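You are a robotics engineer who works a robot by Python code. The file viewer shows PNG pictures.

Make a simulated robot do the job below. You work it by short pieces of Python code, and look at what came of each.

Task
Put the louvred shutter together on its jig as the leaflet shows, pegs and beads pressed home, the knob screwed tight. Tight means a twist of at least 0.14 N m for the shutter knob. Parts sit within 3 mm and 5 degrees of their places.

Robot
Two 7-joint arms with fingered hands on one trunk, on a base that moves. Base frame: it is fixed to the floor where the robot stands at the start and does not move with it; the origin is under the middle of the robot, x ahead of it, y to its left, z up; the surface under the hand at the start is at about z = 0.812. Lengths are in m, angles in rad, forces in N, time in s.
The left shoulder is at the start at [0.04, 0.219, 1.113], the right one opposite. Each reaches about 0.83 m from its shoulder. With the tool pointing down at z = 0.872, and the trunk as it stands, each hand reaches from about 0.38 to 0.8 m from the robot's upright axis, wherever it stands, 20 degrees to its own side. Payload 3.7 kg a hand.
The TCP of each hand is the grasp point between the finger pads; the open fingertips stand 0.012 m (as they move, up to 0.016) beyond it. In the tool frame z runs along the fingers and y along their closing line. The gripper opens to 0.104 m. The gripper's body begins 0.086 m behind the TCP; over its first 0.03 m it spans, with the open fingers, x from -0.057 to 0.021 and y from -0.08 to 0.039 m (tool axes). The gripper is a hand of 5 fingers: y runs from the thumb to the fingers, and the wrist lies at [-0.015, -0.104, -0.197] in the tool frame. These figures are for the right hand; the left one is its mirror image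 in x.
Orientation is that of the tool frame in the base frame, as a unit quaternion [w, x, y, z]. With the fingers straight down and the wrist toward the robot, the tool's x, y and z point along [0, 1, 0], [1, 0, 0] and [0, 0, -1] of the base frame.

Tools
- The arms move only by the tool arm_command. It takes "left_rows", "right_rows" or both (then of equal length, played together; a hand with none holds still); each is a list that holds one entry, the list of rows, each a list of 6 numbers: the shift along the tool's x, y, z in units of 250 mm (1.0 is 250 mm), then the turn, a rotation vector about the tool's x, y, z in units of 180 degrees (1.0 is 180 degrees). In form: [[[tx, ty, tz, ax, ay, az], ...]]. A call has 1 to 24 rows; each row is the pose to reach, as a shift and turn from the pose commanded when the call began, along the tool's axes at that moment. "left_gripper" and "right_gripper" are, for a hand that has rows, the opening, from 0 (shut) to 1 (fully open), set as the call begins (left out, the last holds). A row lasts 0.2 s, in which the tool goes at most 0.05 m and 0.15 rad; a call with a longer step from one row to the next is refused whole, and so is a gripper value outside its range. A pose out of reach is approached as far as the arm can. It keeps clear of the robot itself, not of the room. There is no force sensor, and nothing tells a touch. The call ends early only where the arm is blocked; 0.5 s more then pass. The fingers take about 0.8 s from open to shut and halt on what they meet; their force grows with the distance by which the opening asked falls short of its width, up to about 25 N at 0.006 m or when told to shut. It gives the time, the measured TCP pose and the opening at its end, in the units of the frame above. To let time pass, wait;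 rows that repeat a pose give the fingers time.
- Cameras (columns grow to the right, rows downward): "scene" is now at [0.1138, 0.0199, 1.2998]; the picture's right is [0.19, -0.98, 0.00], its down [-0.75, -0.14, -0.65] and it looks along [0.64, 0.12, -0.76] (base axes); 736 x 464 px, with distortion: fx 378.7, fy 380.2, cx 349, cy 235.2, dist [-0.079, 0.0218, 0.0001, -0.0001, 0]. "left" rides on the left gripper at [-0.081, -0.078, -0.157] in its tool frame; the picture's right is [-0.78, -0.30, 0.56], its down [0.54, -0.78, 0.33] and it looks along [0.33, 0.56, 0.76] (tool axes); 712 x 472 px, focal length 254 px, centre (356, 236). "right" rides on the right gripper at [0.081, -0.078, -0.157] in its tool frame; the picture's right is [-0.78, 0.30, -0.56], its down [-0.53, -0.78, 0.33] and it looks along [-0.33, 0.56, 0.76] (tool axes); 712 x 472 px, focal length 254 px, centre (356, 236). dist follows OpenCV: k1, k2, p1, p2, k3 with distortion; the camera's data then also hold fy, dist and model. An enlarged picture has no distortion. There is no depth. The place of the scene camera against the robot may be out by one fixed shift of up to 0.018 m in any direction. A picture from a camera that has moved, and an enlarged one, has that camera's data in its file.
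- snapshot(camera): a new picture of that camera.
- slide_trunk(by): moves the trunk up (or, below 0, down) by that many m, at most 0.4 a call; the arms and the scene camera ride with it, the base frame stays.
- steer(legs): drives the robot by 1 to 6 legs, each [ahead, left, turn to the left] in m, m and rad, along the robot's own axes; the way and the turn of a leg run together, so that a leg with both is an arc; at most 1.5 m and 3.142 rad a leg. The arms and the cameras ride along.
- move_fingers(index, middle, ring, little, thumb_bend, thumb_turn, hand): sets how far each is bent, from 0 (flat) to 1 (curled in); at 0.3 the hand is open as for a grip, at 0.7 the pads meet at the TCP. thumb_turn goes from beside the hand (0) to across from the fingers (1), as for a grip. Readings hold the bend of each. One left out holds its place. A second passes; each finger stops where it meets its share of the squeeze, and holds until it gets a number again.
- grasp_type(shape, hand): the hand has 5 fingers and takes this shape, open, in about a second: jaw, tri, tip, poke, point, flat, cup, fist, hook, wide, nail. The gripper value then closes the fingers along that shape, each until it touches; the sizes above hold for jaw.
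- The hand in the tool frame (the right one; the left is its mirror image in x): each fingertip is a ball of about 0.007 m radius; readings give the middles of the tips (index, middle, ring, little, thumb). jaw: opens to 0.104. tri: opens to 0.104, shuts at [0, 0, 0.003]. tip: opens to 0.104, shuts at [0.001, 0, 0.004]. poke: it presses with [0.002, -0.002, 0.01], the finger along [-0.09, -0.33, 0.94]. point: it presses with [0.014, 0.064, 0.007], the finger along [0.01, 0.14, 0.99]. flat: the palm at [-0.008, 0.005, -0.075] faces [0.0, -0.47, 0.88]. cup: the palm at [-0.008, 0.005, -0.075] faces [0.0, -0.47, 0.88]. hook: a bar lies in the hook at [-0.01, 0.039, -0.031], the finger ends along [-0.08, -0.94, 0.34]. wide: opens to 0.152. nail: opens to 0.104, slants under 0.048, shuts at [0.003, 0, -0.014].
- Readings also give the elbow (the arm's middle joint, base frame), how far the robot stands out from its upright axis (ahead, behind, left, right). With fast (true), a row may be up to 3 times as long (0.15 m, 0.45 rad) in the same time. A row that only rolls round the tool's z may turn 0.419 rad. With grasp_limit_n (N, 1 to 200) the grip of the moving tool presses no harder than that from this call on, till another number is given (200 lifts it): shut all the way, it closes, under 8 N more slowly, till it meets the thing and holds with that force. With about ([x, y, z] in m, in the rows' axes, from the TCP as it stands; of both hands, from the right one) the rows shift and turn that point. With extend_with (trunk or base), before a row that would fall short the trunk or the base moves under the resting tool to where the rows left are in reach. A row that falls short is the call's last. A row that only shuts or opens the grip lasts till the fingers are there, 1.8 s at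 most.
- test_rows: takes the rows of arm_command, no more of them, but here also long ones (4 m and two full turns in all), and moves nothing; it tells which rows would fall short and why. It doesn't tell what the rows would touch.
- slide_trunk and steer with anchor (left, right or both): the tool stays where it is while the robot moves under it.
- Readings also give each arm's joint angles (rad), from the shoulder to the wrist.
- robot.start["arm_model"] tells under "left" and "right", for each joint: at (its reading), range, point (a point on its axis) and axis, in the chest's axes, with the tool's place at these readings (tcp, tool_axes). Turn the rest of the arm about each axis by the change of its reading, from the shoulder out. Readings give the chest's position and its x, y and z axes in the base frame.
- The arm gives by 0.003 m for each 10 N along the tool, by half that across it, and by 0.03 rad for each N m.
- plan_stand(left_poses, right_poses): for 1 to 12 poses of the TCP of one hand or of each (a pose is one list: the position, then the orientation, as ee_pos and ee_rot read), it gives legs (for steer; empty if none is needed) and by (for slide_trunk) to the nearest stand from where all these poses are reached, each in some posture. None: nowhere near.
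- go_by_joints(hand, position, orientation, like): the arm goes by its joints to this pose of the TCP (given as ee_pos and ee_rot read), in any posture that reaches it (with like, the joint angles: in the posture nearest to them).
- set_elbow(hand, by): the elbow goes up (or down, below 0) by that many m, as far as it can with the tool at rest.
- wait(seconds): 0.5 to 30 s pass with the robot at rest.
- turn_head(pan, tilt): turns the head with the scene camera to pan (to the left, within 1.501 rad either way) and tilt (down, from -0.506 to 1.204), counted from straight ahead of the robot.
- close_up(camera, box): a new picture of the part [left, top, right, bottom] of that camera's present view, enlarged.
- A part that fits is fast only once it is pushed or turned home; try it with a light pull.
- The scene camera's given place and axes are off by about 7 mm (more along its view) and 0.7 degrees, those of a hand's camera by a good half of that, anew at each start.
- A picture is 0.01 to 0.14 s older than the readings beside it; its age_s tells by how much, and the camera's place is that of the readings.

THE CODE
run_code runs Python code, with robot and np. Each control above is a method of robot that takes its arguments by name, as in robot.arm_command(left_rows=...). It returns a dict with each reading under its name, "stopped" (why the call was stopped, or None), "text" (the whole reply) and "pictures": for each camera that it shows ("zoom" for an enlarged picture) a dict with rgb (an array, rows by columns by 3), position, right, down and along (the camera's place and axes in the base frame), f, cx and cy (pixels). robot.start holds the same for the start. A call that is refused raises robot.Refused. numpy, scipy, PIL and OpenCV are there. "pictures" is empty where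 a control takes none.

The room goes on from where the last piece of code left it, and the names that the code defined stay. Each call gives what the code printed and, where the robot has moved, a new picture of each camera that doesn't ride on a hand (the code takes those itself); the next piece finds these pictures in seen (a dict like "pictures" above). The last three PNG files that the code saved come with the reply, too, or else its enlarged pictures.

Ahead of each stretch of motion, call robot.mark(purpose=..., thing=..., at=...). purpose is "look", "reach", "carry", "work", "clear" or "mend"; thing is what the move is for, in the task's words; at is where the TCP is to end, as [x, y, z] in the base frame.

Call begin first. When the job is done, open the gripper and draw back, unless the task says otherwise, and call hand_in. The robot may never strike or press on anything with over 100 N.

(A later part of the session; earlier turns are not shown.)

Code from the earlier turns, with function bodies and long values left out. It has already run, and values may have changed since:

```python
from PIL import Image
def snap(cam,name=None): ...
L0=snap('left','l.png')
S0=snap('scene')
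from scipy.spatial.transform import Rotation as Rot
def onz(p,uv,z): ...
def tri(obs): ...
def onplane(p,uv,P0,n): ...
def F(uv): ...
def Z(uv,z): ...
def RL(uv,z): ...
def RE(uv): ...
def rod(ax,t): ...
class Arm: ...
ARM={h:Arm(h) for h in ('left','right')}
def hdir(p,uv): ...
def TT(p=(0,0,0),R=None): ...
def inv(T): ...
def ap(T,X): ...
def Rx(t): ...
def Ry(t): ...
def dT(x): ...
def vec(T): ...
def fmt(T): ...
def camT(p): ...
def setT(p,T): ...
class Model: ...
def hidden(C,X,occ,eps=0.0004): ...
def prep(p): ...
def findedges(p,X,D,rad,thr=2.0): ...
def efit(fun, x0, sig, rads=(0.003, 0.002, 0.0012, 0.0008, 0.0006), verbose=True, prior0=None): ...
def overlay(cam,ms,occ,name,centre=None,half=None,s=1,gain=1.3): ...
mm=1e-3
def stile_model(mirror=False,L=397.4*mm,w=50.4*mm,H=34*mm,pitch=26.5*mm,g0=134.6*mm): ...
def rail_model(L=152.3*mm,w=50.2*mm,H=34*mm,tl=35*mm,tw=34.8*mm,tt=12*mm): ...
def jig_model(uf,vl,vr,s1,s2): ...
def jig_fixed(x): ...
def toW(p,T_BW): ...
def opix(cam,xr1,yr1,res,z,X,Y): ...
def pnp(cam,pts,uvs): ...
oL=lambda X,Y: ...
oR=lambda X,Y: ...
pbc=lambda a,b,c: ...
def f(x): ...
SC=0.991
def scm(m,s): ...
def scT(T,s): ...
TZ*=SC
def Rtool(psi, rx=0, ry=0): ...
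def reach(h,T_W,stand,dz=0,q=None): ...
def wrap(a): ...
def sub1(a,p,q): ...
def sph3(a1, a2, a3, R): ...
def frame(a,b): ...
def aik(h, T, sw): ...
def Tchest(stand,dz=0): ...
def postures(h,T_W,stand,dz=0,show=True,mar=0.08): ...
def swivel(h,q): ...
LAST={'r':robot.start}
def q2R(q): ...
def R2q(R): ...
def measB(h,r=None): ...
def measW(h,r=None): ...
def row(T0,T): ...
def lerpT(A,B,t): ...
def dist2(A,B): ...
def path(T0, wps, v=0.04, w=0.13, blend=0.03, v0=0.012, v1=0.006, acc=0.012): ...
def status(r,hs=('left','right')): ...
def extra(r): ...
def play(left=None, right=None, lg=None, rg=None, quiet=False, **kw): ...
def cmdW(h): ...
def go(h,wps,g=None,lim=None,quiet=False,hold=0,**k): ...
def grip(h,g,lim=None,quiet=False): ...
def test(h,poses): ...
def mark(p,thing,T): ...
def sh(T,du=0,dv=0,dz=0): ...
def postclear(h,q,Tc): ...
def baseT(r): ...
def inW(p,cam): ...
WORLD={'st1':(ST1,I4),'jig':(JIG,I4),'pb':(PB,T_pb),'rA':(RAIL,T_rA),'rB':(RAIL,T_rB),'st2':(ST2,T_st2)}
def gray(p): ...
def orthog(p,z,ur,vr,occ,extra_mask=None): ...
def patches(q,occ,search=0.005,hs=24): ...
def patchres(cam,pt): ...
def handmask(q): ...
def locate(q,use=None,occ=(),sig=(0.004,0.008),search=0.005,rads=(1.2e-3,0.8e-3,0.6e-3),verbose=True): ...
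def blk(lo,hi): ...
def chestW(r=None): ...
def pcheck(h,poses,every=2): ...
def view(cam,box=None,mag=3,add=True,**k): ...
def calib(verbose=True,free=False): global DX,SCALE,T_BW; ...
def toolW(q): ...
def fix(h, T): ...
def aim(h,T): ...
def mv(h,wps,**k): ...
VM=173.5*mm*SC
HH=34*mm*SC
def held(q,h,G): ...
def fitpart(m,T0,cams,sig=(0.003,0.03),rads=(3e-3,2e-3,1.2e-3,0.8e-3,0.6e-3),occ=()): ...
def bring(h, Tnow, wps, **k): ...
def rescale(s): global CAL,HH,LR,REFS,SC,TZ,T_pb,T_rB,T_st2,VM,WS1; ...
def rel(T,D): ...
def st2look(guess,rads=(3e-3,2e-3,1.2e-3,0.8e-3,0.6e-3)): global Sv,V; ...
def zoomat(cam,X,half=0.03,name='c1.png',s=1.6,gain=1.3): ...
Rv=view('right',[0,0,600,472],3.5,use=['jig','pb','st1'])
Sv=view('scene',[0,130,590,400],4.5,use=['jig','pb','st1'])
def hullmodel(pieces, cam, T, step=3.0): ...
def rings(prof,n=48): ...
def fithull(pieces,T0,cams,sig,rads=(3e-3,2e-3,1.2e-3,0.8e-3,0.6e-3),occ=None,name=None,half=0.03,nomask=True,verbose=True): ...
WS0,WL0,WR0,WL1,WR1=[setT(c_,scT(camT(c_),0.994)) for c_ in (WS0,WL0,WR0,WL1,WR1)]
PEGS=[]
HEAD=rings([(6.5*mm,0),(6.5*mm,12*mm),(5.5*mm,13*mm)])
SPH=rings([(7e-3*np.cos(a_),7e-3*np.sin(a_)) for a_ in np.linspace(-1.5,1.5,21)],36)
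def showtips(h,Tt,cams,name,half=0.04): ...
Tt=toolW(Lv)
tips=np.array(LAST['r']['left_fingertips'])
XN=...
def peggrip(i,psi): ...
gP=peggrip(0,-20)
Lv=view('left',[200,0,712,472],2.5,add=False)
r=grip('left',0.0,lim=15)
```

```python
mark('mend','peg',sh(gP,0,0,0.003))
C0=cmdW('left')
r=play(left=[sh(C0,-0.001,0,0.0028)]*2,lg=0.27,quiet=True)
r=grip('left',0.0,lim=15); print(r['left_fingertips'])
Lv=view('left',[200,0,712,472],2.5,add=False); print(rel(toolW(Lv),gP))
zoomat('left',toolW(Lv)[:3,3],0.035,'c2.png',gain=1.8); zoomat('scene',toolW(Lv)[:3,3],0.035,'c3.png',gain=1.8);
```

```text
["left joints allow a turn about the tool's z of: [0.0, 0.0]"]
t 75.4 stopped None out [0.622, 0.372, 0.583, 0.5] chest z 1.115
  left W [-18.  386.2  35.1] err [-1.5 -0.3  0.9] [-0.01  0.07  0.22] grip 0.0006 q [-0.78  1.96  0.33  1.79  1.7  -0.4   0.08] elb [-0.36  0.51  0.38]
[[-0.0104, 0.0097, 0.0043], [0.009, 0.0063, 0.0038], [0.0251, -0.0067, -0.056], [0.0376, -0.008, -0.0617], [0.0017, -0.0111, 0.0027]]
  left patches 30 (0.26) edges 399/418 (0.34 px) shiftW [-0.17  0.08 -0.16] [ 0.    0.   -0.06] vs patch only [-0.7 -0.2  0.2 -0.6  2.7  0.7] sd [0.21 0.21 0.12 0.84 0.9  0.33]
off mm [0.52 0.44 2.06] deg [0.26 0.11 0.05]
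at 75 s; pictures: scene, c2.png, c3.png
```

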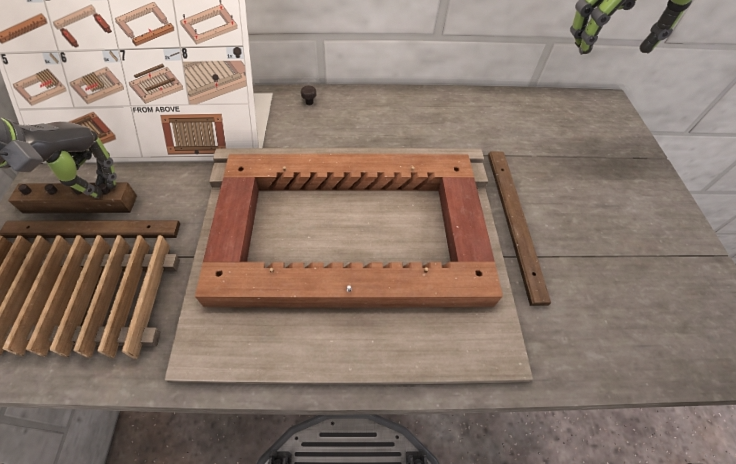

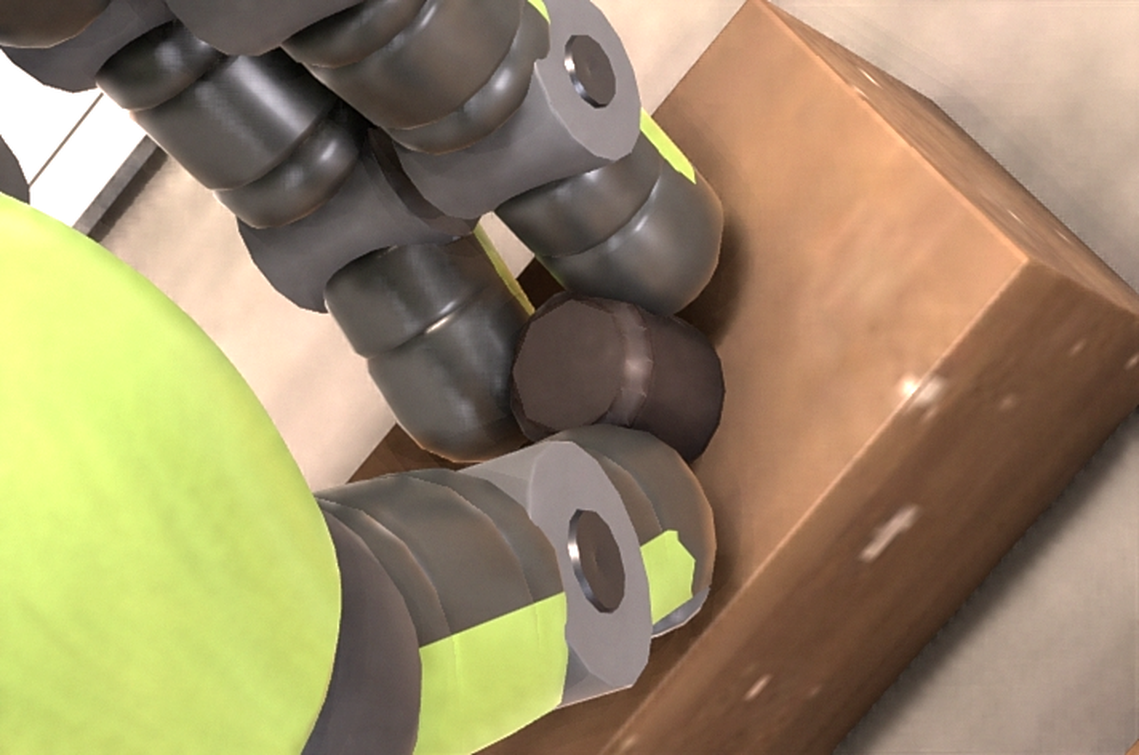

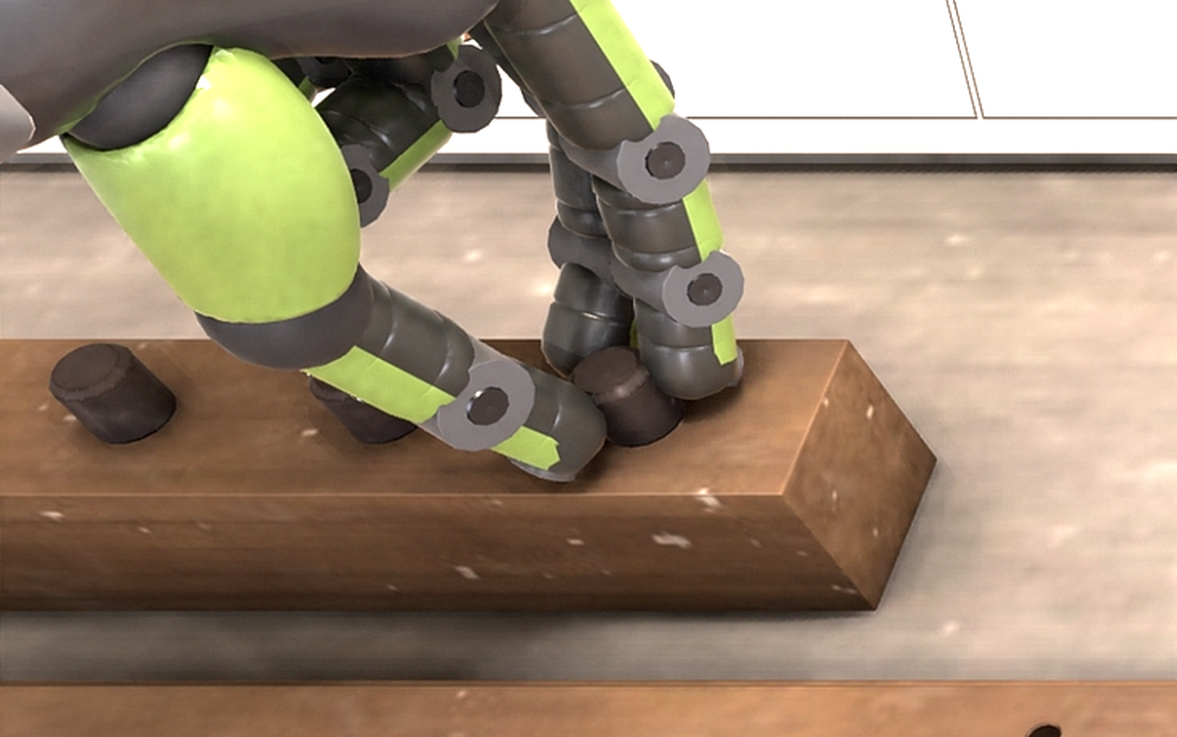

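```python
fix('left',toolW(Lv)); M=toolW(Lv); Gp=inv(M)@PEGS[0]
def hole(s,sg): return ap(WORLD['st%d'%s][1],[(1 if s==1 else -1)*17.3*mm*SC,sg*VM,HH])
print([hole(s,sg) for s in (1,2) for sg in (1,-1)])
mark('carry','peg',hole(1,1)+[0,0,0.0125])
r=mv('left',[(sh(M,0,0,0.035),0.012),(sh(M,0,0,0.058),0.02)]); print(r['left_fingertips'])
Lv=view('left',[200,0,712,472],2.5); Sv=view('scene',[0,100,300,330],5,add=False)
z1=zoomat('left',toolW(Lv)[:3,3]-[0,0,0.02],0.04,'c2.png',gain=1.8); z2=zoomat('scene',toolW(Lv)[:3,3]-[0,0,0.02],0.04,'c3.png',gain=1.8);
```

```text
offset [-0.1  0.2 -0.2] [-0.04 -0.08 -0.1 ]
[array([0.0171, 0.1709, 0.0343]), array([ 0.0169, -0.1709,  0.0343]), array([-0.1675,  0.1717,  0.0335]), array([-0.1677, -0.1702,  0.0338])]
["left joints allow a turn about the tool's z of: [1.92, -0.175]"]
t 76.9 stopped None out [0.622, 0.372, 0.587, 0.5] chest z 1.115
  left W [-17.6 385.4  92.2] err [-1.1 -1.1  0. ] [-0.01  0.07  0.22] grip 0.0 q [-0.6   1.92  0.34  1.82  1.76 -0.59  0.04] elb [-0.38  0.51  0.39]
[[-0.0106, 0.0115, 0.0059], [0.0104, 0.0025, 0.0017], [0.0248, -0.005, -0.0655], [0.0367, -0.006, -0.0695], [0.0024, -0.0069, 0.0037]]
  left patches 36 (0.31) edges 612/637 (0.39 px) shiftW [-1.    0.4   0.61] [ 0.09 -0.06  0.01] vs patch only [-1.  -0.5  0.7 -1.4  3.8  0.7] sd [0.23 0.21 0.16 0.71 0.87 0.31]
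  scene patches 61 (0.31) edges 745/798 (0.41 px) shiftW [-0.17  0.22 -0.01] [-0.01 -0.03 -0.01] vs patch only [-0.4 -0.1 -0.  -0.1  0.5 -0. ] sd [0.19 0.2  0.2  0.31 0.32 0.14]
at 77 s; pictures: scene, c2.png, c3.png
```

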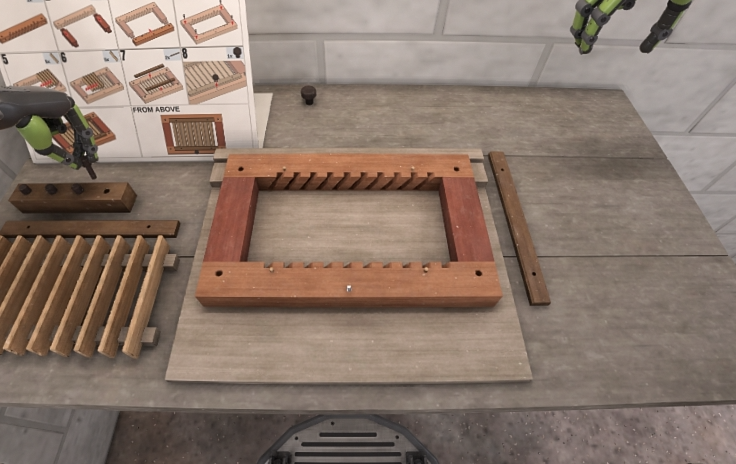

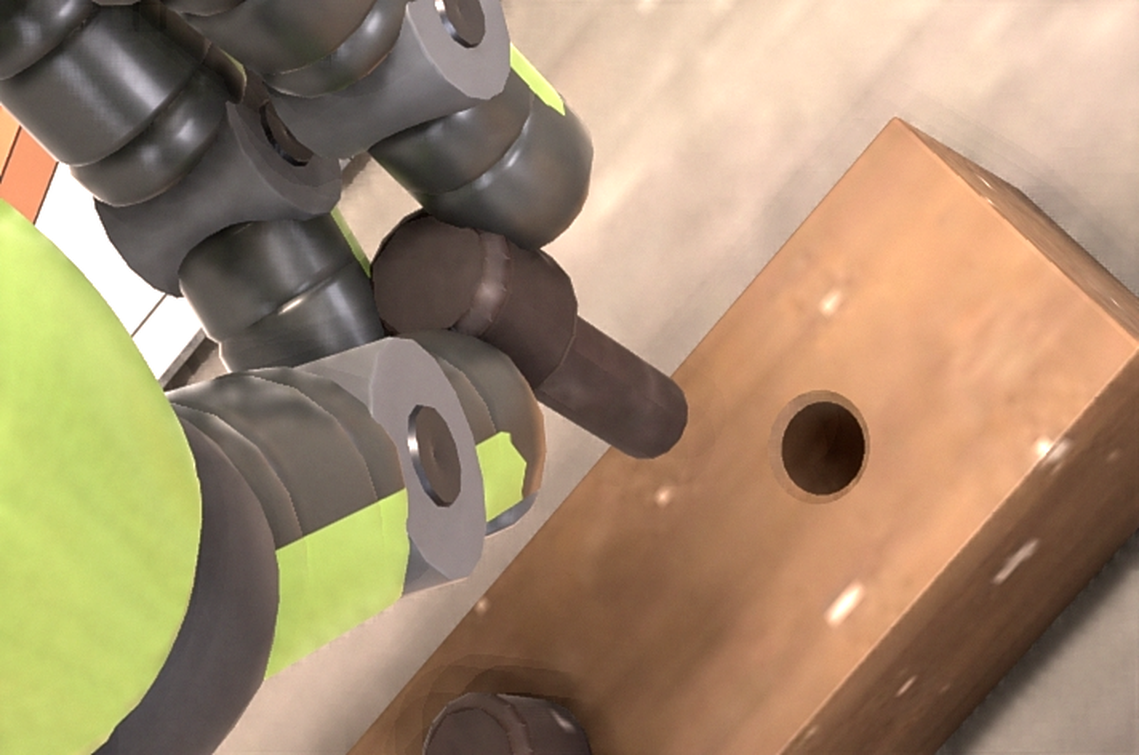

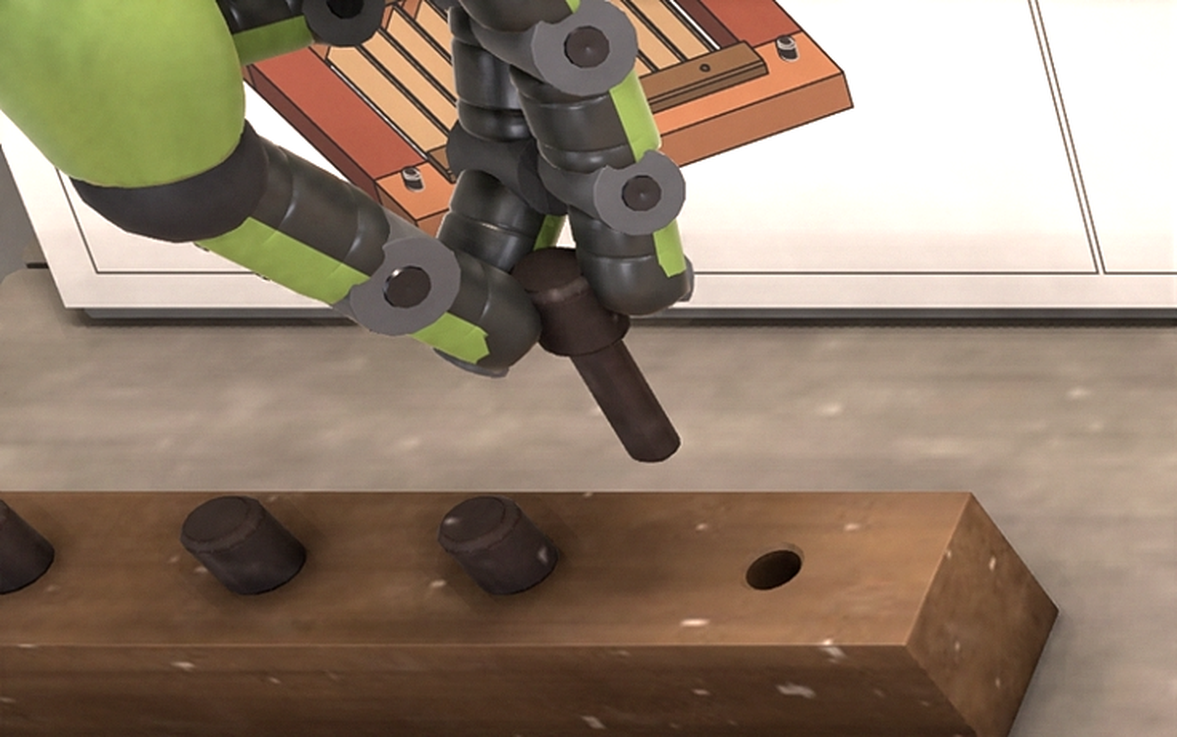

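```python
def pegpieces(L): return [HEAD,rings([(3.95*mm,0),(3.95*mm,-L+1*mm),(3*mm,-L)])]
def rez(z,q): return prep(setT(z,camT(q)))
Z1,Z2=rez(z1,Lv),rez(z2,Sv)
s1=1139/Z1['rgb'].shape[1]; s2=1177/Z2['rgb'].shape[1]
tip,e1=tri([(Z1,np.array([655,422])/s1),(Z2,np.array([657,446])/s2)]); top,e2=tri([(Z1,np.array([428,277])/s1),(Z2,np.array([546,268])/s2)])
print(tip,top,e1,e2,np.linalg.norm(tip-top),(top-tip)/np.linalg.norm(tip-top))
def fromaxis(p,a):
    a=np.array(a)/np.linalg.norm(a); c=np.cross([0,0,1.],a); return TT(p,Rot.from_rotvec(c/max(np.linalg.norm(c),1e-9)*np.arccos(a[2])).as_matrix())
a_=(top-tip)/np.linalg.norm(top-tip)
for L in (0.027,0.029,0.031):
    T=fithull(pegpieces(L),fromaxis(top-0.013*a_,a_),[Z1,Z2],[0.002,0.002,0.002,0.1,0.1,1e-4],rads=(1.5e-3,1e-3,0.6e-3,0.4e-3),name='c%d.png'%round((L-0.025)*500),occ=[]); print(L,fmt(T),fmt(inv(toolW(Lv))@T))
```

```text
[-0.0159  0.3879  0.0538] [-0.0142  0.3828  0.0942] [np.float64(0.0003546013382292885), np.float64(0.00035460133822917054)] [np.float64(8.255254824762648e-06), np.float64(8.255254824757334e-06)] 0.040696065469017335 [ 0.0424 -0.1241  0.9914]
 fit 130/146(0.26) 87/103(0.20) sd [0.11 0.06 0.16 2.55 3.38 0.1 ]
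0.027 mm [-14.41 384.67  80.57] deg [7.06 3.3  0.06] mm [ 0.63  2.8  12.54] deg [-141.43  -99.12    1.87]
 fit 124/145(0.24) 87/102(0.28) sd [0.11 0.06 0.16 2.26 2.9  0.1 ]
0.029 mm [-14.94 384.22  81.78] deg [ 8.09  1.13 -0.1 ] mm [ 0.03  2.45 11.33] deg [-141.57  -99.49    5.45]
 fit 97/129(0.27) 81/88(0.17) sd [0.13 0.07 0.24 4.3  9.04 0.1 ]
0.031 mm [-14.51 384.55  80.81] deg [7.36 2.9  0.02] mm [ 0.48  2.74 12.3 ] deg [-141.39  -99.14    2.62]
at 77 s; pictures: c1.png, c2.png, c3.png
```

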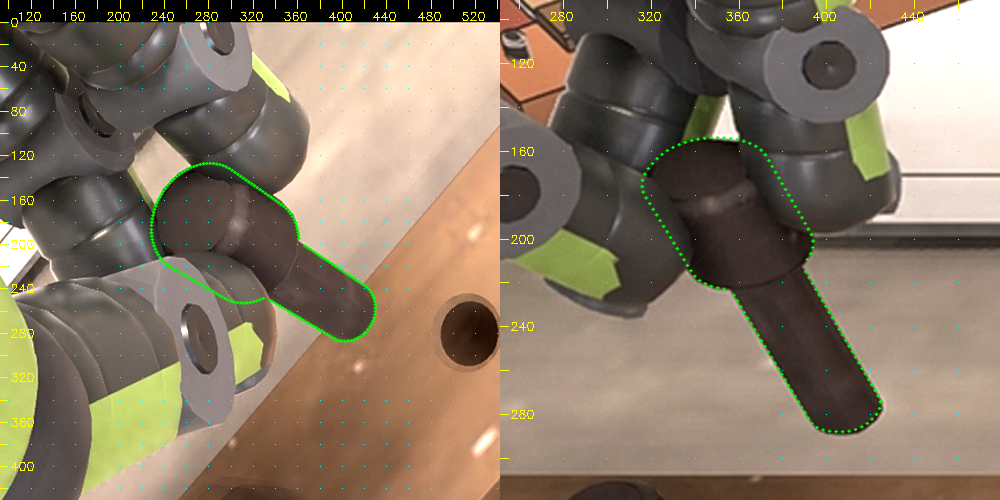

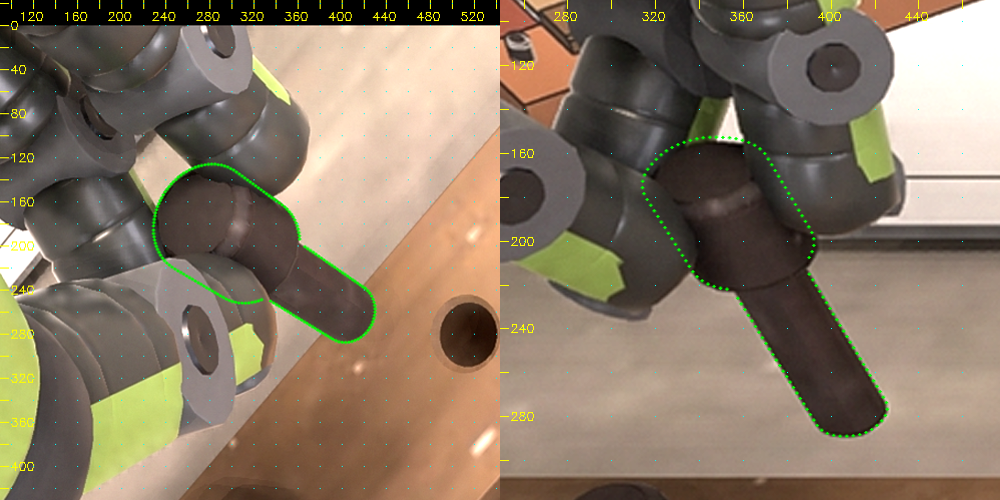

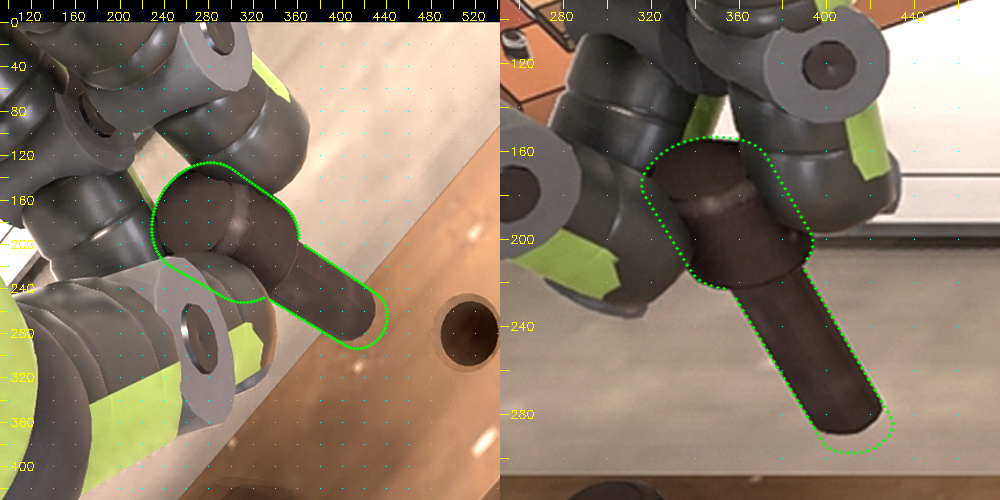

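```python
PEGL=0.0278; PEGP=pegpieces(PEGL); PSIG=[0.002,0.002,0.002,0.1,0.1,1e-4]
T=fithull(PEGP,fromaxis(top-0.013*a_,a_),[Z1,Z2],PSIG,rads=(1.5e-3,1e-3,0.6e-3,0.4e-3),occ=[]); print(fmt(T))
Gp=inv(toolW(Lv))@T; fix('left',toolW(Lv))
def pegtool(P,psi,Gp):
    # tool pose that stands the held peg upright with its shoulder at P
    Tt=TT([0,0,0],Rtool(psi)); ax=(Tt@Gp)[:3,2]; Tt=inv(fromaxis([0,0,0],ax))@Tt; return TT(np.array(P)-(Tt@Gp)[:3,3],Tt[:3,:3])
H=hole(1,1); hv=pegtool(H+[0,0,PEGL+0.006],-20,Gp)
r=mv('left',[sh(hv,0,0.015,0.022),(hv,0.012)]); print(r['left_fingertips'])
SBOX={(1,1):[170,110,350,260],(1,-1):[370,110,540,260],(2,1):[150,190,330,360],(2,-1):[380,190,560,360]}
def peglook(Gp,key,name='c1.png',third=True):
    global Lv,Sv,Rv
    Lv=view('left',[240,40,712,472],2.5); Tg=toolW(Lv)@Gp; c_=Tg[:3,3]-[0,0,0.008]
    Sv=view('scene',[150,130,560,360],3,add=False); cs=[rez(zoomat('left',c_,0.04,None),Lv),rez(zoomat('scene',c_,0.04,None),Sv)]
    if third: Rv=view('right',[100,0,420,280],3.5,add=False); cs.append(rez(zoomat('right',c_,0.04,None),Rv))
    T=fithull(PEGP,Tg,cs,PSIG,rads=(2e-3,1.5e-3,1e-3,0.6e-3,0.4e-3),name=name,half=0.04); H=hole(*key)
    print('tip off',((ap(T,[0,0,-PEGL])-H)*1000).round(2),'axis deg',np.degrees(T[:2,2]).round(1),'shoulder',((T[:3,3]-H)*1000).round(2),'in hand',(inv(toolW(Lv))@T)[:3,3]*1000)
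    return T
T=peglook(Gp,(1,1))
```

```text
fit 122/149(0.22) 88/99(0.25) sd [0.11 0.06 0.16 2.39 3.17 0.1 ]
mm [-14.56 384.51  80.95] deg [ 7.53  2.44 -0.01]
  offset [ 0.8  1.6 -0.9] [-0.18 -0.11 -0.15]
["left joints allow a turn about the tool's z of: [0.175, -1.047]"]
t 79.8 stopped None out [0.622, 0.372, 0.511, 0.502] chest z 1.1146
  left W [ 13.5 175.2  79.7] err [-1.2  0.7  0.7] [0.1  0.1  0.06] grip 0.0 q [-0.96  2.37  0.64  1.96  1.05 -0.42  1.22] elb [-0.26  0.43  0.42]
[[-0.0092, 0.0029, 0.0036], [0.0088, 0.0028, 0.0018], [0.0256, -0.0041, -0.0654], [0.0367, -0.006, -0.0695], [0.0012, 0.0019, 0.0003]]
  left patches 162 (0.29) edges 823/873 (0.45 px) shiftW [-0.5  -0.4   0.59] [ 0.07 -0.16  0.09] vs patch only [-0.1 -0.  -0.  -0.1  0.2  0. ] sd [0.07 0.05 0.03 0.15 0.22 0.11]
  scene patches 199 (0.24) edges 1522/1639 (0.32 px) shiftW [-0.01  0.01  0.18] [ 0.   -0.01  0.  ] vs patch only [ 0.  0. -0.  0. -0.  0.] sd [0.11 0.12 0.06 0.2  0.19 0.08]
  right patches 219 (0.29) edges 1743/1836 (0.33 px) shiftW [-0.09 -0.49  0.65] [-0.01  0.    0.05] vs patch only [ 0.  -0.1 -0.  -0.1 -0.  -0. ] sd [0.09 0.07 0.07 0.13 0.14 0.1 ]
 fit 37/64(0.72) 20/35(0.85) 11/23(1.26) sd [0.19 0.1  0.27 5.33 5.92 0.1 ]
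tip off [-2.21  0.96  6.54] axis deg [3.3 0.3] shoulder [-0.59  1.09 34.3 ] in hand [-0.2248  2.2932 11.5971]
at 80 s; pictures: scene, c1.png
```

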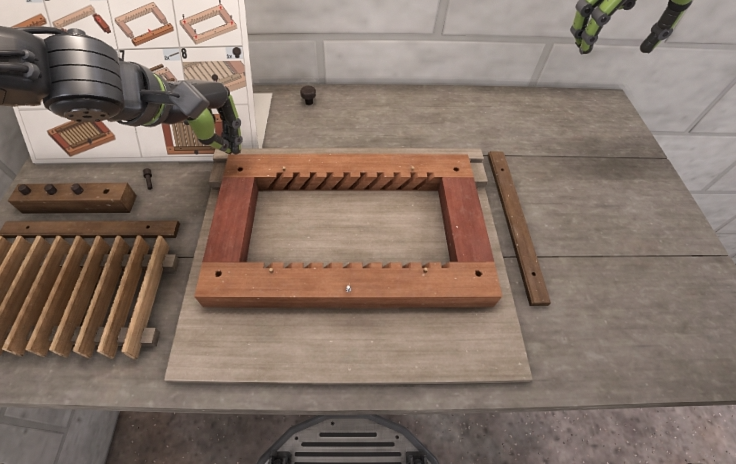

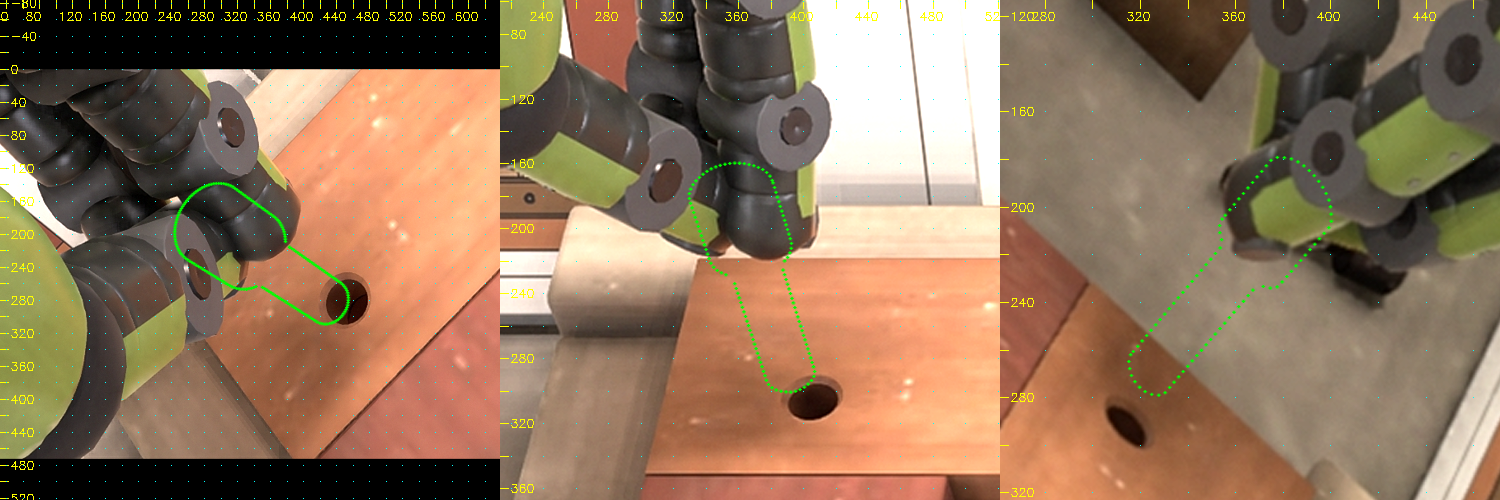

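```python
Sv=view('scene',[0,0,330,300],4,add=False)
X=onz(inW(snap('scene'),'scene'),(148,178),TZ+0.005); print(X)
z2=rez(zoomat('scene',X,0.04,'c1.png',gain=1.6),Sv); z3=rez(zoomat('right',X,0.04,'c2.png',gain=1.6),Rv)
Image.fromarray(Sv['rgb']).save('c3.png'); print(Sv['rgb'].shape)
```

```text
scene patches 90 (0.24) edges 853/889 (0.32 px) shiftW [-0.24  0.3   0.12] [-0.02 -0.03 -0.01] vs patch only [-0.2 -0.1 -0.1 -0.1  0.3 -0. ] sd [0.18 0.16 0.17 0.25 0.29 0.13]
[ 0.0373  0.3447 -0.0068]
(1288, 1440, 3)
at 80 s; pictures: c1.png, c2.png, c3.png
```

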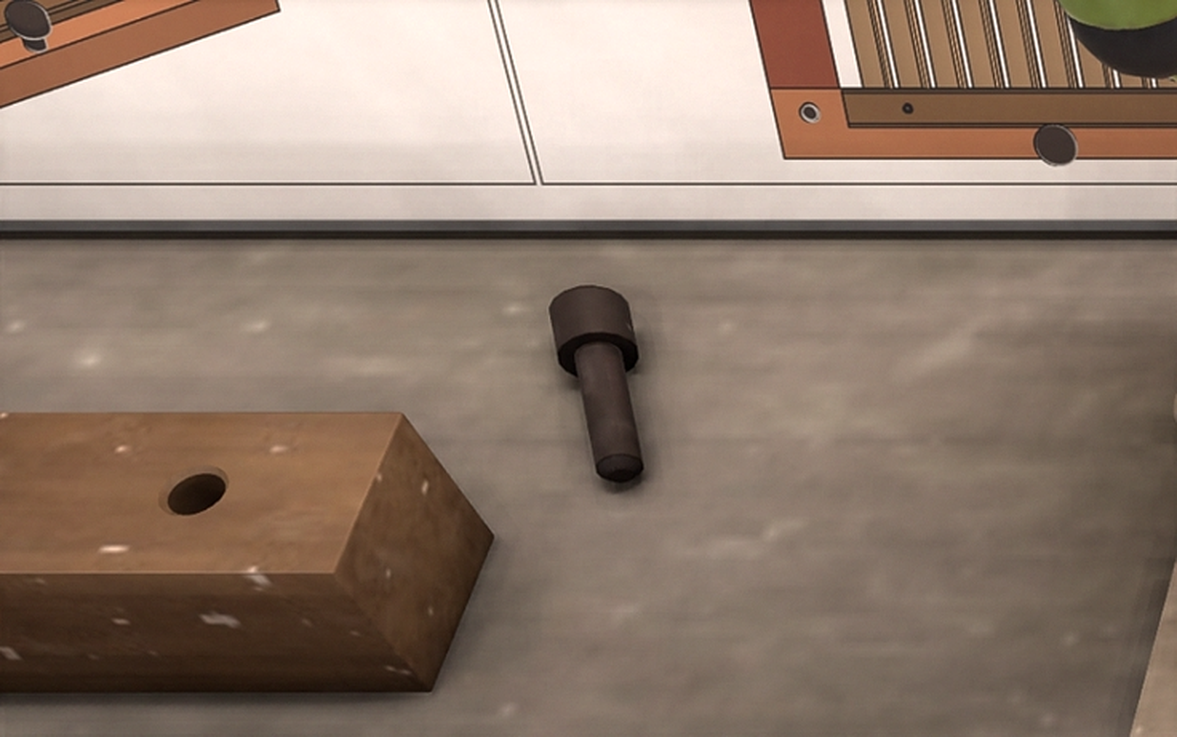

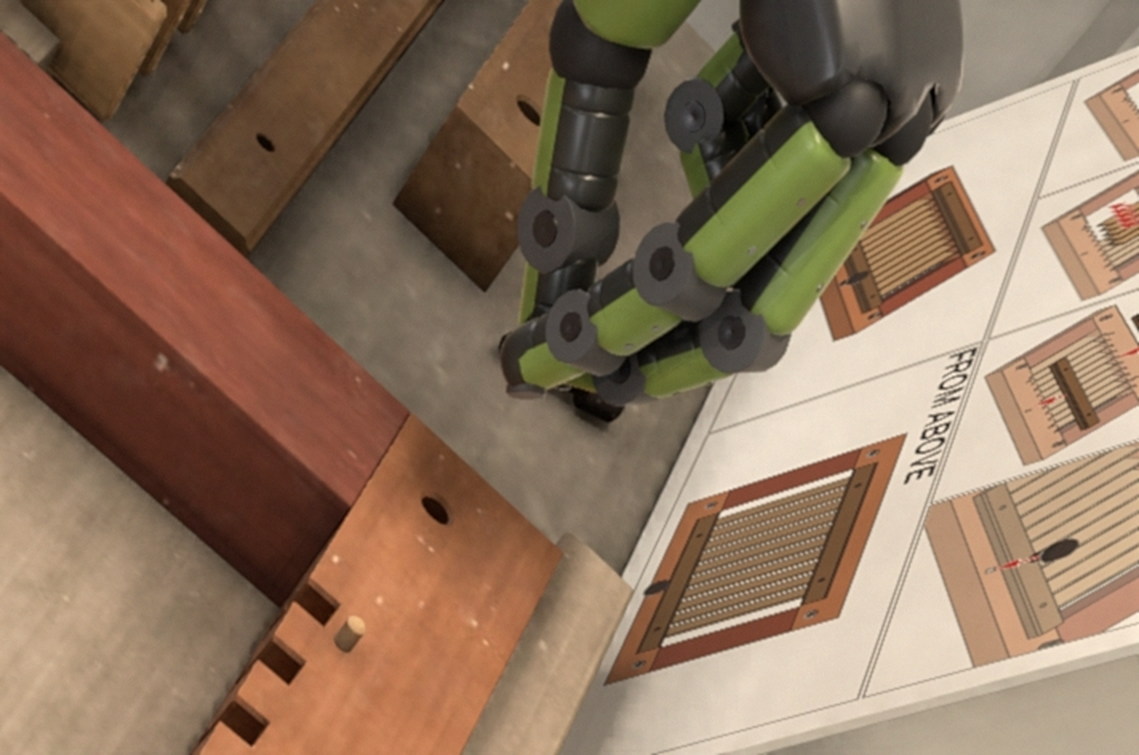

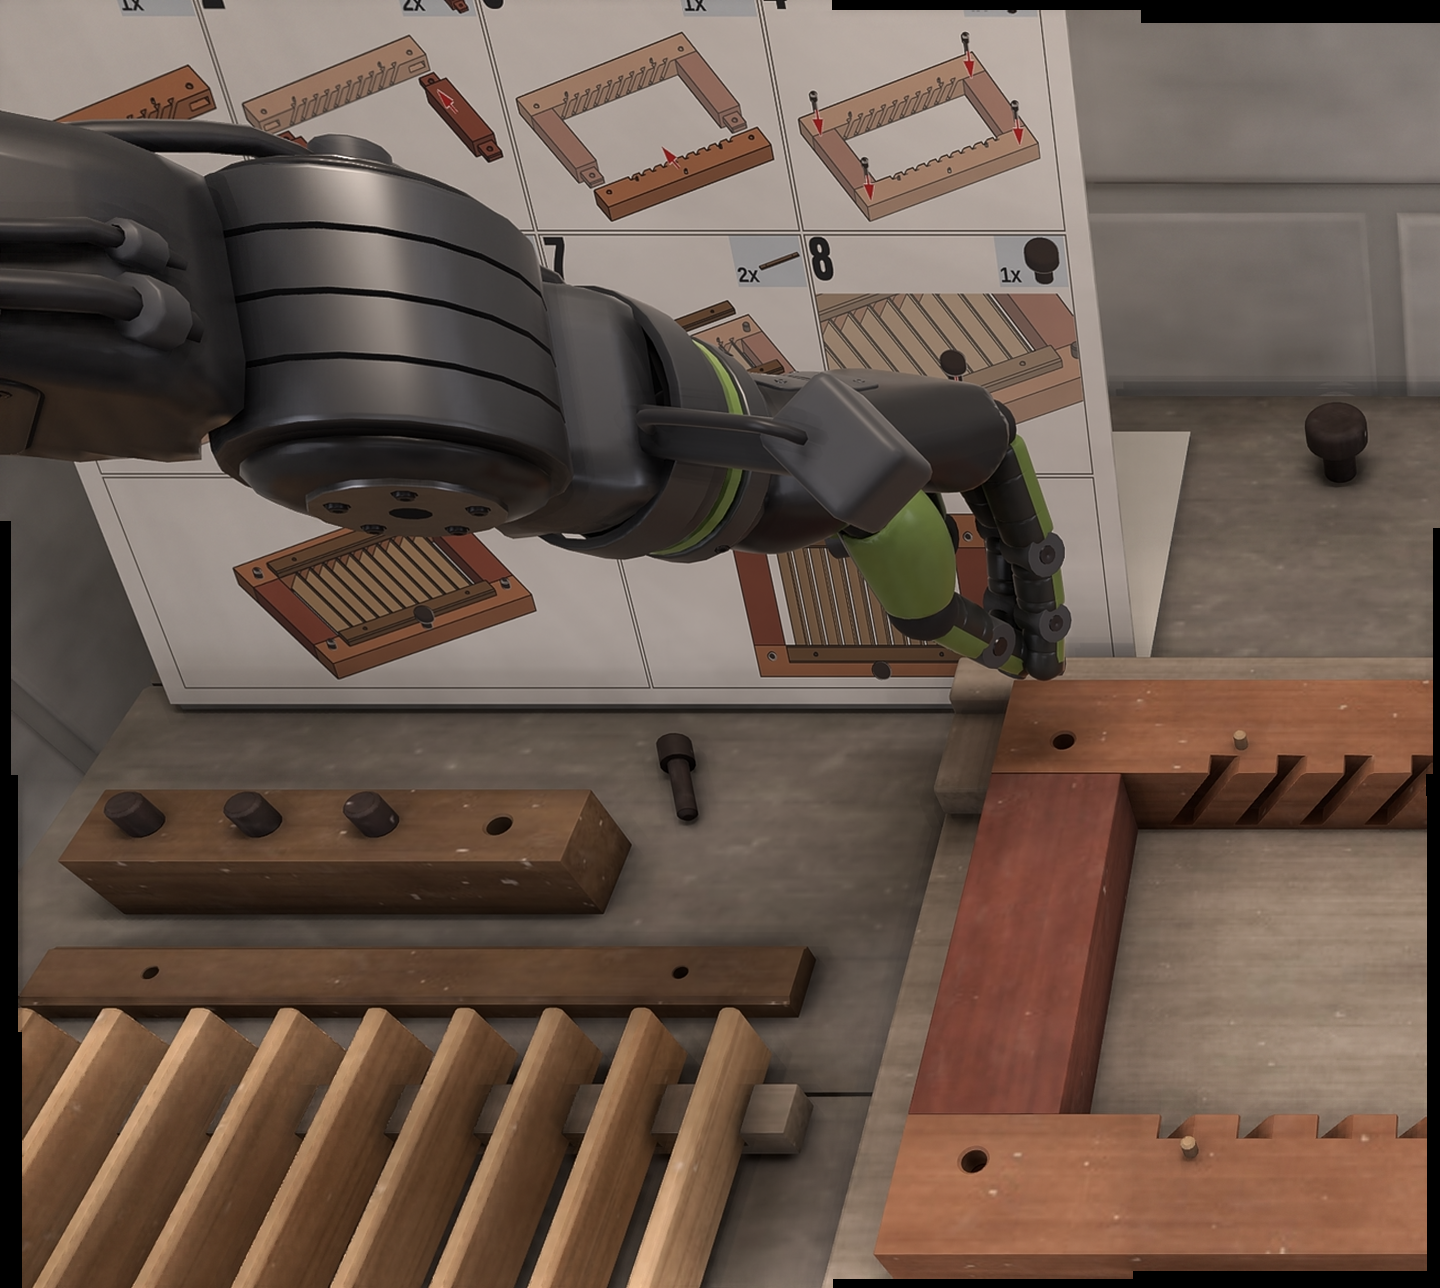

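```python
s2=1177/z2['rgb'].shape[1]
sho=onz(z2,np.array([598,355])/s2,TZ+0.0065); tp=onz(z2,np.array([620,468])/s2,TZ+0.004); print(sho,tp,np.linalg.norm(sho-tp))
Tly=fithull(PEGP,fromaxis(sho,sho-tp),[z2],[0.002,0.002,0.002,0.05,0.05,1e-4],rads=(1e-3,0.6e-3,0.4e-3),name='c1.png',occ=[]); print(Tly[:3,3],Tly[:3,2])
# leaflet corners: raw scene picture at the start, and left camera at both stands
cS=setT(S0,camT(WS0)); cL0=setT(L0,camT(WL0)); k1=WL1['rgb'].shape[1]/959
TR=tri([(cS,(310,7.5)),(cL0,(370,29)),(WL1,np.array([295,25])*k1)]); print('top right',TR)
print('bottom',onz(Sv,(170,704),TZ+0.004),onz(Sv,(900,704),TZ+0.004), tri([(cS,(105,183)),(WL1,np.array([98,633])*k1)]))
```

```text
[ 0.041   0.3457 -0.0053] [ 0.0154  0.3352 -0.0078] 0.027770339288609648
 fit 101/101(0.12) sd [1.1  0.88 1.27 6.84 7.95 0.1 ]
[ 0.0405  0.3456 -0.0055] [0.9213 0.3751 0.1024]
top right (array([0.2362, 0.1523, 0.2483]), [np.float64(0.00098192620776003), np.float64(0.0004638004999661636), np.float64(0.0013833727140126423)])
bottom [ 0.0784  0.5788 -0.0078] [ 0.0782  0.2613 -0.0078] (array([ 0.0782,  0.5779, -0.0066]), [np.float64(0.0001965938744064765), np.float64(0.0001965938744064515)])
at 80 s; pictures: c1.png
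```

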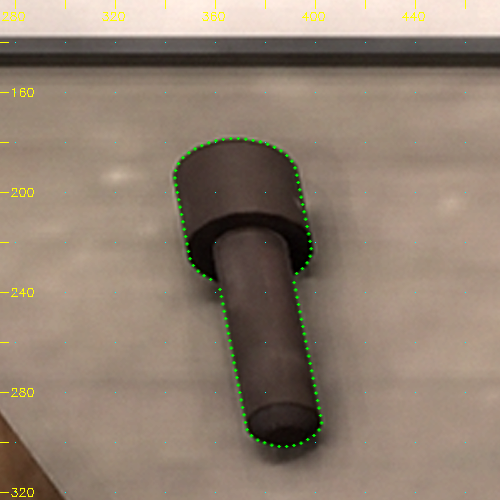

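```python
hc=ap(Tly,[0,0,0.0068]); yaw=np.degrees(np.arctan2(Tly[1,2],Tly[0,2])); print(hc,yaw)
def pinchpose(P,R,off=(0,0,0.004)): return TT(np.array(P)-R@np.array(off),R)
RL0=Rtool(yaw-90,0,12); print(RL0[:,2])
gL=pinchpose([hc[0],hc[1],TZ+0.008],RL0)
LAYP=np.array([-0.035,0.183,0.034+0.008])
Tc=chestW(); stn=(Tc[0,3],Tc[1,3],vec(Tc)[5])
for n,T in (('pick',gL),('lay',pinchpose(LAYP,Rtool(0,0,12))),('repick',pinchpose(LAYP,Rtool(0,0,-42))),*[('ins%d'%ps,pinchpose(hole(1,1)+[0,0,0.035],Rtool(ps,0,48))) for ps in (0,-30,-60,-90)]):
    print(n,T[:3,2].round(2)); postures('left',T,stn)
mark('mend','peg',gL)
r=robot.grasp_type(shape='tip',hand='left'); LAST['r']=r; print(r['left_fingertips'])
p=path(cmdW('left'),[aim('left',sh(gL,-0.025,-0.01,0.085)),(aim('left',sh(gL,-0.006,0,0.03)),0.02)]); pcheck('left',p,3); print(test('left',p)[:200])
```

```text
[ 0.0468  0.3481 -0.0048] 22.149992673966054
[ 0.1926  0.0784 -0.9781]
pick [ 0.19  0.08 -0.98]
   J6+ sw -10 .. 120 (14) best 90 [ 1.2   1.09 -1.36  1.35 -1.21  0.91  1.93] elbow [-0.3   0.49  0.25]
   J6- sw -10 .. 120 (14) best 80 [ 0.99  1.05 -1.04  1.35  1.78 -1.02 -1.17] elbow [-0.31  0.48  0.22]
lay [ 0.    0.21 -0.98]
   J6+ sw -10 .. 130 (9) best 80 [ 1.21  0.81 -1.37  2.14 -2.48  1.63 -1.96] elbow [-0.24  0.43  0.22]
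   J6- sw -10 .. 130 (13) best 80 [ 1.21  0.81 -1.37  2.14  0.66 -1.63  1.18] elbow [-0.24  0.43  0.22]
repick [ 0.   -0.67 -0.74]
   J6+ sw 0 .. 150 (15) best 40 [ 0.17  0.65 -0.05  2.03 -2.06  1.18 -2.51] elbow [-0.39  0.41  0.06]
   J6- sw -20 .. 150 (17) best 20 [ 0.19  0.37  0.14  2.03  0.95 -1.44  0.46] elbow [-0.38  0.33  0.02]
ins0 [ 0.    0.74 -0.67]
   J6+ sw 0 .. 140 (6) best 120 [ 1.8   0.25 -2.14  1.75 -2.19  1.71 -1.87] elbow [-0.15  0.28  0.36]
   J6- sw 0 .. 140 (8) best 120 [ 1.8   0.25 -2.14  1.75  0.95 -1.71  1.27] elbow [-0.15  0.28  0.36]
ins-30 [ 0.37  0.64 -0.67]
   J6+ sw -10 .. 130 (7) best 120 [ 1.87  0.47 -2.23  2.08 -2.57  1.42 -2.05] elbow [-0.18  0.35  0.37]
   J6- sw -10 .. 130 (15) best 110 [ 1.73  0.55 -2.06  2.08  0.51 -1.5   0.95] elbow [-0.18  0.37  0.34]
ins-60 [ 0.64  0.37 -0.67]
   J6- sw -10 .. 120 (14) best 0 [ 0.26 -0.02 -0.08  2.2   0.16 -1.46 -1.19] elbow [-0.35  0.21  0.  ]
ins-90 [ 0.74  0.   -0.67]
   J6+ sw -20 .. 140 (15) best 10 [ 0.33  0.2   0.07  2.06 -2.29  1.54  1.59] elbow [-0.34  0.28  0.01]
   J6- sw -20 .. 140 (17) best 10 [ 0.33  0.2   0.07  2.06  0.86 -1.54 -1.55] elbow [-0.34  0.28  0.01]
[[-0.0015, 0.0563, 0.0026], [0.0087, -0.0044, -0.0446], [0.0249, -0.007, -0.0567], [0.0357, -0.0082, -0.0637], [0.0008, -0.0561, 0.0026]]
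0 [0.015 0.182 0.079] D 0.376 e 0.0000 sw 127 [-0.94  2.36  0.59  1.95  1.09 -0.36  1.14] sw -20..140 elbow v max 0.478
3 [0.018 0.242 0.081] D 0.404 e 0.0000 sw 122 [-0.94  2.2   0.59  1.83  1.88 -0.34 -0.09] sw -10..140 elbow v max 0.497
6 [0.021 0.315 0.083] D 0.449 e 0.0000 sw 110 [-1.1   2.02  0.85  1.62  2.22 -0.68 -0.99] sw 10..150 elbow v max 0.505
9 [0.038 0.348 0.038] D 0.488 e 0.0002 sw 126 [-1.1   2.17  0.58  1.42  2.71 -0.64 -1.56] sw 0..160 elbow v max 0.497
10 [0.041 0.349 0.029] D 0.492 e 0.0008 sw 130 [-1.1   2.2   0.53  1.4   2.81 -0.62 -1.64] sw -10..160 elbow v max 0.495
every row is in reach
left fingertips at the last pose, as now bent (base frame): [[0.622, 0.323, 0.841], [0.584, 0.373, 0.891], [0.594, 0.384, 0.902], [0.602, 0.391, 0.911], [0.553, 0.419, 0.841]]
at 81 s; pictures: scene
```

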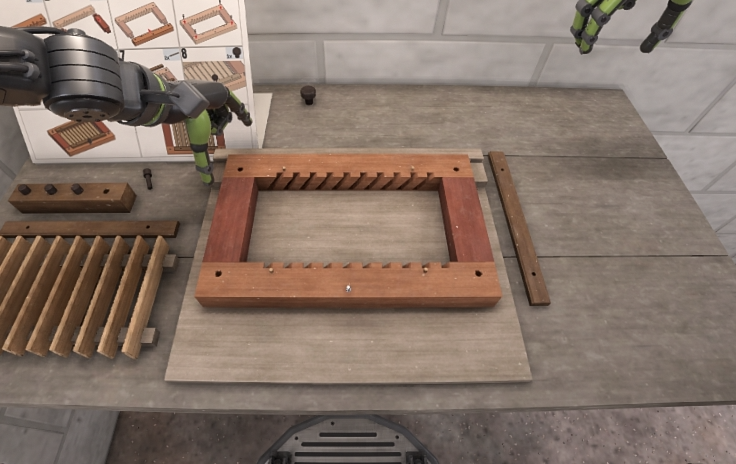

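```python
HP=np.array([[0,0,0.012],[0,0.065,0.005],[0,-0.065,0.005],[0.055,0.02,-0.04],[0.058,0.04,-0.09],[-0.02,0.045,-0.08],[-0.105,-0.085,-0.166],[-0.085,-0.085,-0.14],[0.07,-0.104,-0.197],[0.015,-0.05,-0.23]])
def leafclear(T): P=ap(T,HP); d=(0.078+0.617*(P[:,2]+0.008)-P[:,0])*0.851; return np.where(P[:,1]>0.14,d,0.3).min()
def jsim(q0,qg,show=False):
    out=[]
    for t in np.linspace(0,1,21):
        q=q0*(1-t)+qg*t; tt,R,P,_=ARM['left'].fk(q); Tt=Tc@TT(tt,R); out.append((Tt,ap(Tc,P[3])))
        if show and round(t*20)%2==0: print(round(t,1),Tt[:3,3].round(3),'z',Tt[:3,2].round(2),'elbow',out[-1][1].round(2),round(leafclear(Tt),3))
    a,b=out[0][0][:3,3],out[-1][0][:3,3]; dev=max(np.linalg.norm(o[0][:3,3]-(a+(b-a)*np.clip((o[0][:3,3]-a)@(b-a)/((b-a)@(b-a)+1e-9),0,1))) for o in out)
    return dev,min(leafclear(o[0]) for o in out),min(ap(o[0],HP)[:,2].min() for o in out)
qc=np.array(LAST['r']['left_joint angles'])
for A_ in ([-0.06,0.25,0.16],[-0.1,0.3,0.17],[-0.14,0.33,0.17],[-0.14,0.38,0.2]):
  for psa in (-20,-45):
    TA=TT(A_,Rtool(psa)); q=qc.copy()
    for T in path(cmdW('left'),[TA]): q,e=ARM['left'].ik((inv(Tc)@T)[:3,3],(inv(Tc)@T)[:3,:3],q)
    TBb=TT([-0.03,0.345,0.14],RL0)
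    for s,qg,m_,e_ in postures('left',TBb,stn,show=False)['-']:
        if s in (70,90) and qg[1]<1.57: print(A_,psa,q.round(2),s,qg.round(2),np.round(jsim(q,qg),3))
```

```text
[-0.06, 0.25, 0.16] -20 [-0.4   2.21  0.32  2.18  1.56 -0.57  0.69] 70 [ 0.89  1.25 -0.61  1.75  1.76 -1.31 -0.87] [0.083 0.145 0.127]
[-0.06, 0.25, 0.16] -20 [-0.4   2.21  0.32  2.18  1.56 -0.57  0.69] 90 [ 1.83  1.36 -1.77  1.75  2.01 -1.05 -0.96] [0.103 0.143 0.111]
[-0.06, 0.25, 0.16] -45 [-0.55  2.05  0.51  2.02  2.02 -0.68 -0.2 ] 70 [ 0.89  1.25 -0.61  1.75  1.76 -1.31 -0.87] [0.067 0.146 0.126]
[-0.06, 0.25, 0.16] -45 [-0.55  2.05  0.51  2.02  2.02 -0.68 -0.2 ] 90 [ 1.83  1.36 -1.77  1.75  2.01 -1.05 -0.96] [0.076 0.146 0.115]
[-0.1, 0.3, 0.17] -20 [-0.02  2.    0.04  2.24  1.65 -0.71  0.44] 70 [ 0.89  1.25 -0.61  1.75  1.76 -1.31 -0.87] [0.056 0.146 0.128]
[-0.1, 0.3, 0.17] -20 [-0.02  2.    0.04  2.24  1.65 -0.71  0.44] 90 [ 1.83  1.36 -1.77  1.75  2.01 -1.05 -0.96] [0.064 0.146 0.116]
[-0.1, 0.3, 0.17] -45 [-0.19  1.81  0.27  2.08  1.99 -0.89 -0.29] 70 [ 0.89  1.25 -0.61  1.75  1.76 -1.31 -0.87] [0.045 0.146 0.128]
[-0.1, 0.3, 0.17] -45 [-0.19  1.81  0.27  2.08  1.99 -0.89 -0.29] 90 [ 1.83  1.36 -1.77  1.75  2.01 -1.05 -0.96] [0.042 0.146 0.12 ]
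[-0.14, 0.33, 0.17] -20 [ 0.42  2.   -0.4   2.31  1.74 -0.72  0.27] 70 [ 0.89  1.25 -0.61  1.75  1.76 -1.31 -0.87] [0.031 0.146 0.129]
[-0.14, 0.33, 0.17] -20 [ 0.42  2.   -0.4   2.31  1.74 -0.72  0.27] 90 [ 1.83  1.36 -1.77  1.75  2.01 -1.05 -0.96] [0.035 0.146 0.118]
[-0.14, 0.33, 0.17] -45 [ 0.46  1.85 -0.4   2.14  2.08 -0.9  -0.44] 70 [ 0.89  1.25 -0.61  1.75  1.76 -1.31 -0.87] [0.018 0.146 0.129]
[-0.14, 0.33, 0.17] -45 [ 0.46  1.85 -0.4   2.14  2.08 -0.9  -0.44] 90 [ 1.83  1.36 -1.77  1.75  2.01 -1.05 -0.96] [0.019 0.146 0.123]
[-0.14, 0.38, 0.2] -20 [ 0.59  2.03 -0.52  2.16  1.98 -0.81 -0.04] 70 [ 0.89  1.25 -0.61  1.75  1.76 -1.31 -0.87] [0.021 0.146 0.129]
[-0.14, 0.38, 0.2] -20 [ 0.59  2.03 -0.52  2.16  1.98 -0.81 -0.04] 90 [ 1.83  1.36 -1.77  1.75  2.01 -1.05 -0.96] [0.03  0.146 0.124]
[-0.14, 0.38, 0.2] -45 [ 0.58  1.89 -0.47  1.99  2.23 -1.03 -0.63] 70 [ 0.89  1.25 -0.61  1.75  1.76 -1.31 -0.87] [0.016 0.146 0.129]
[-0.14, 0.38, 0.2] -45 [ 0.58  1.89 -0.47  1.99  2.23 -1.03 -0.63] 90 [ 1.83  1.36 -1.77  1.75  2.01 -1.05 -0.96] [0.024 0.146 0.126]
at 81 s; pictures: none, as the robot has not moved
```

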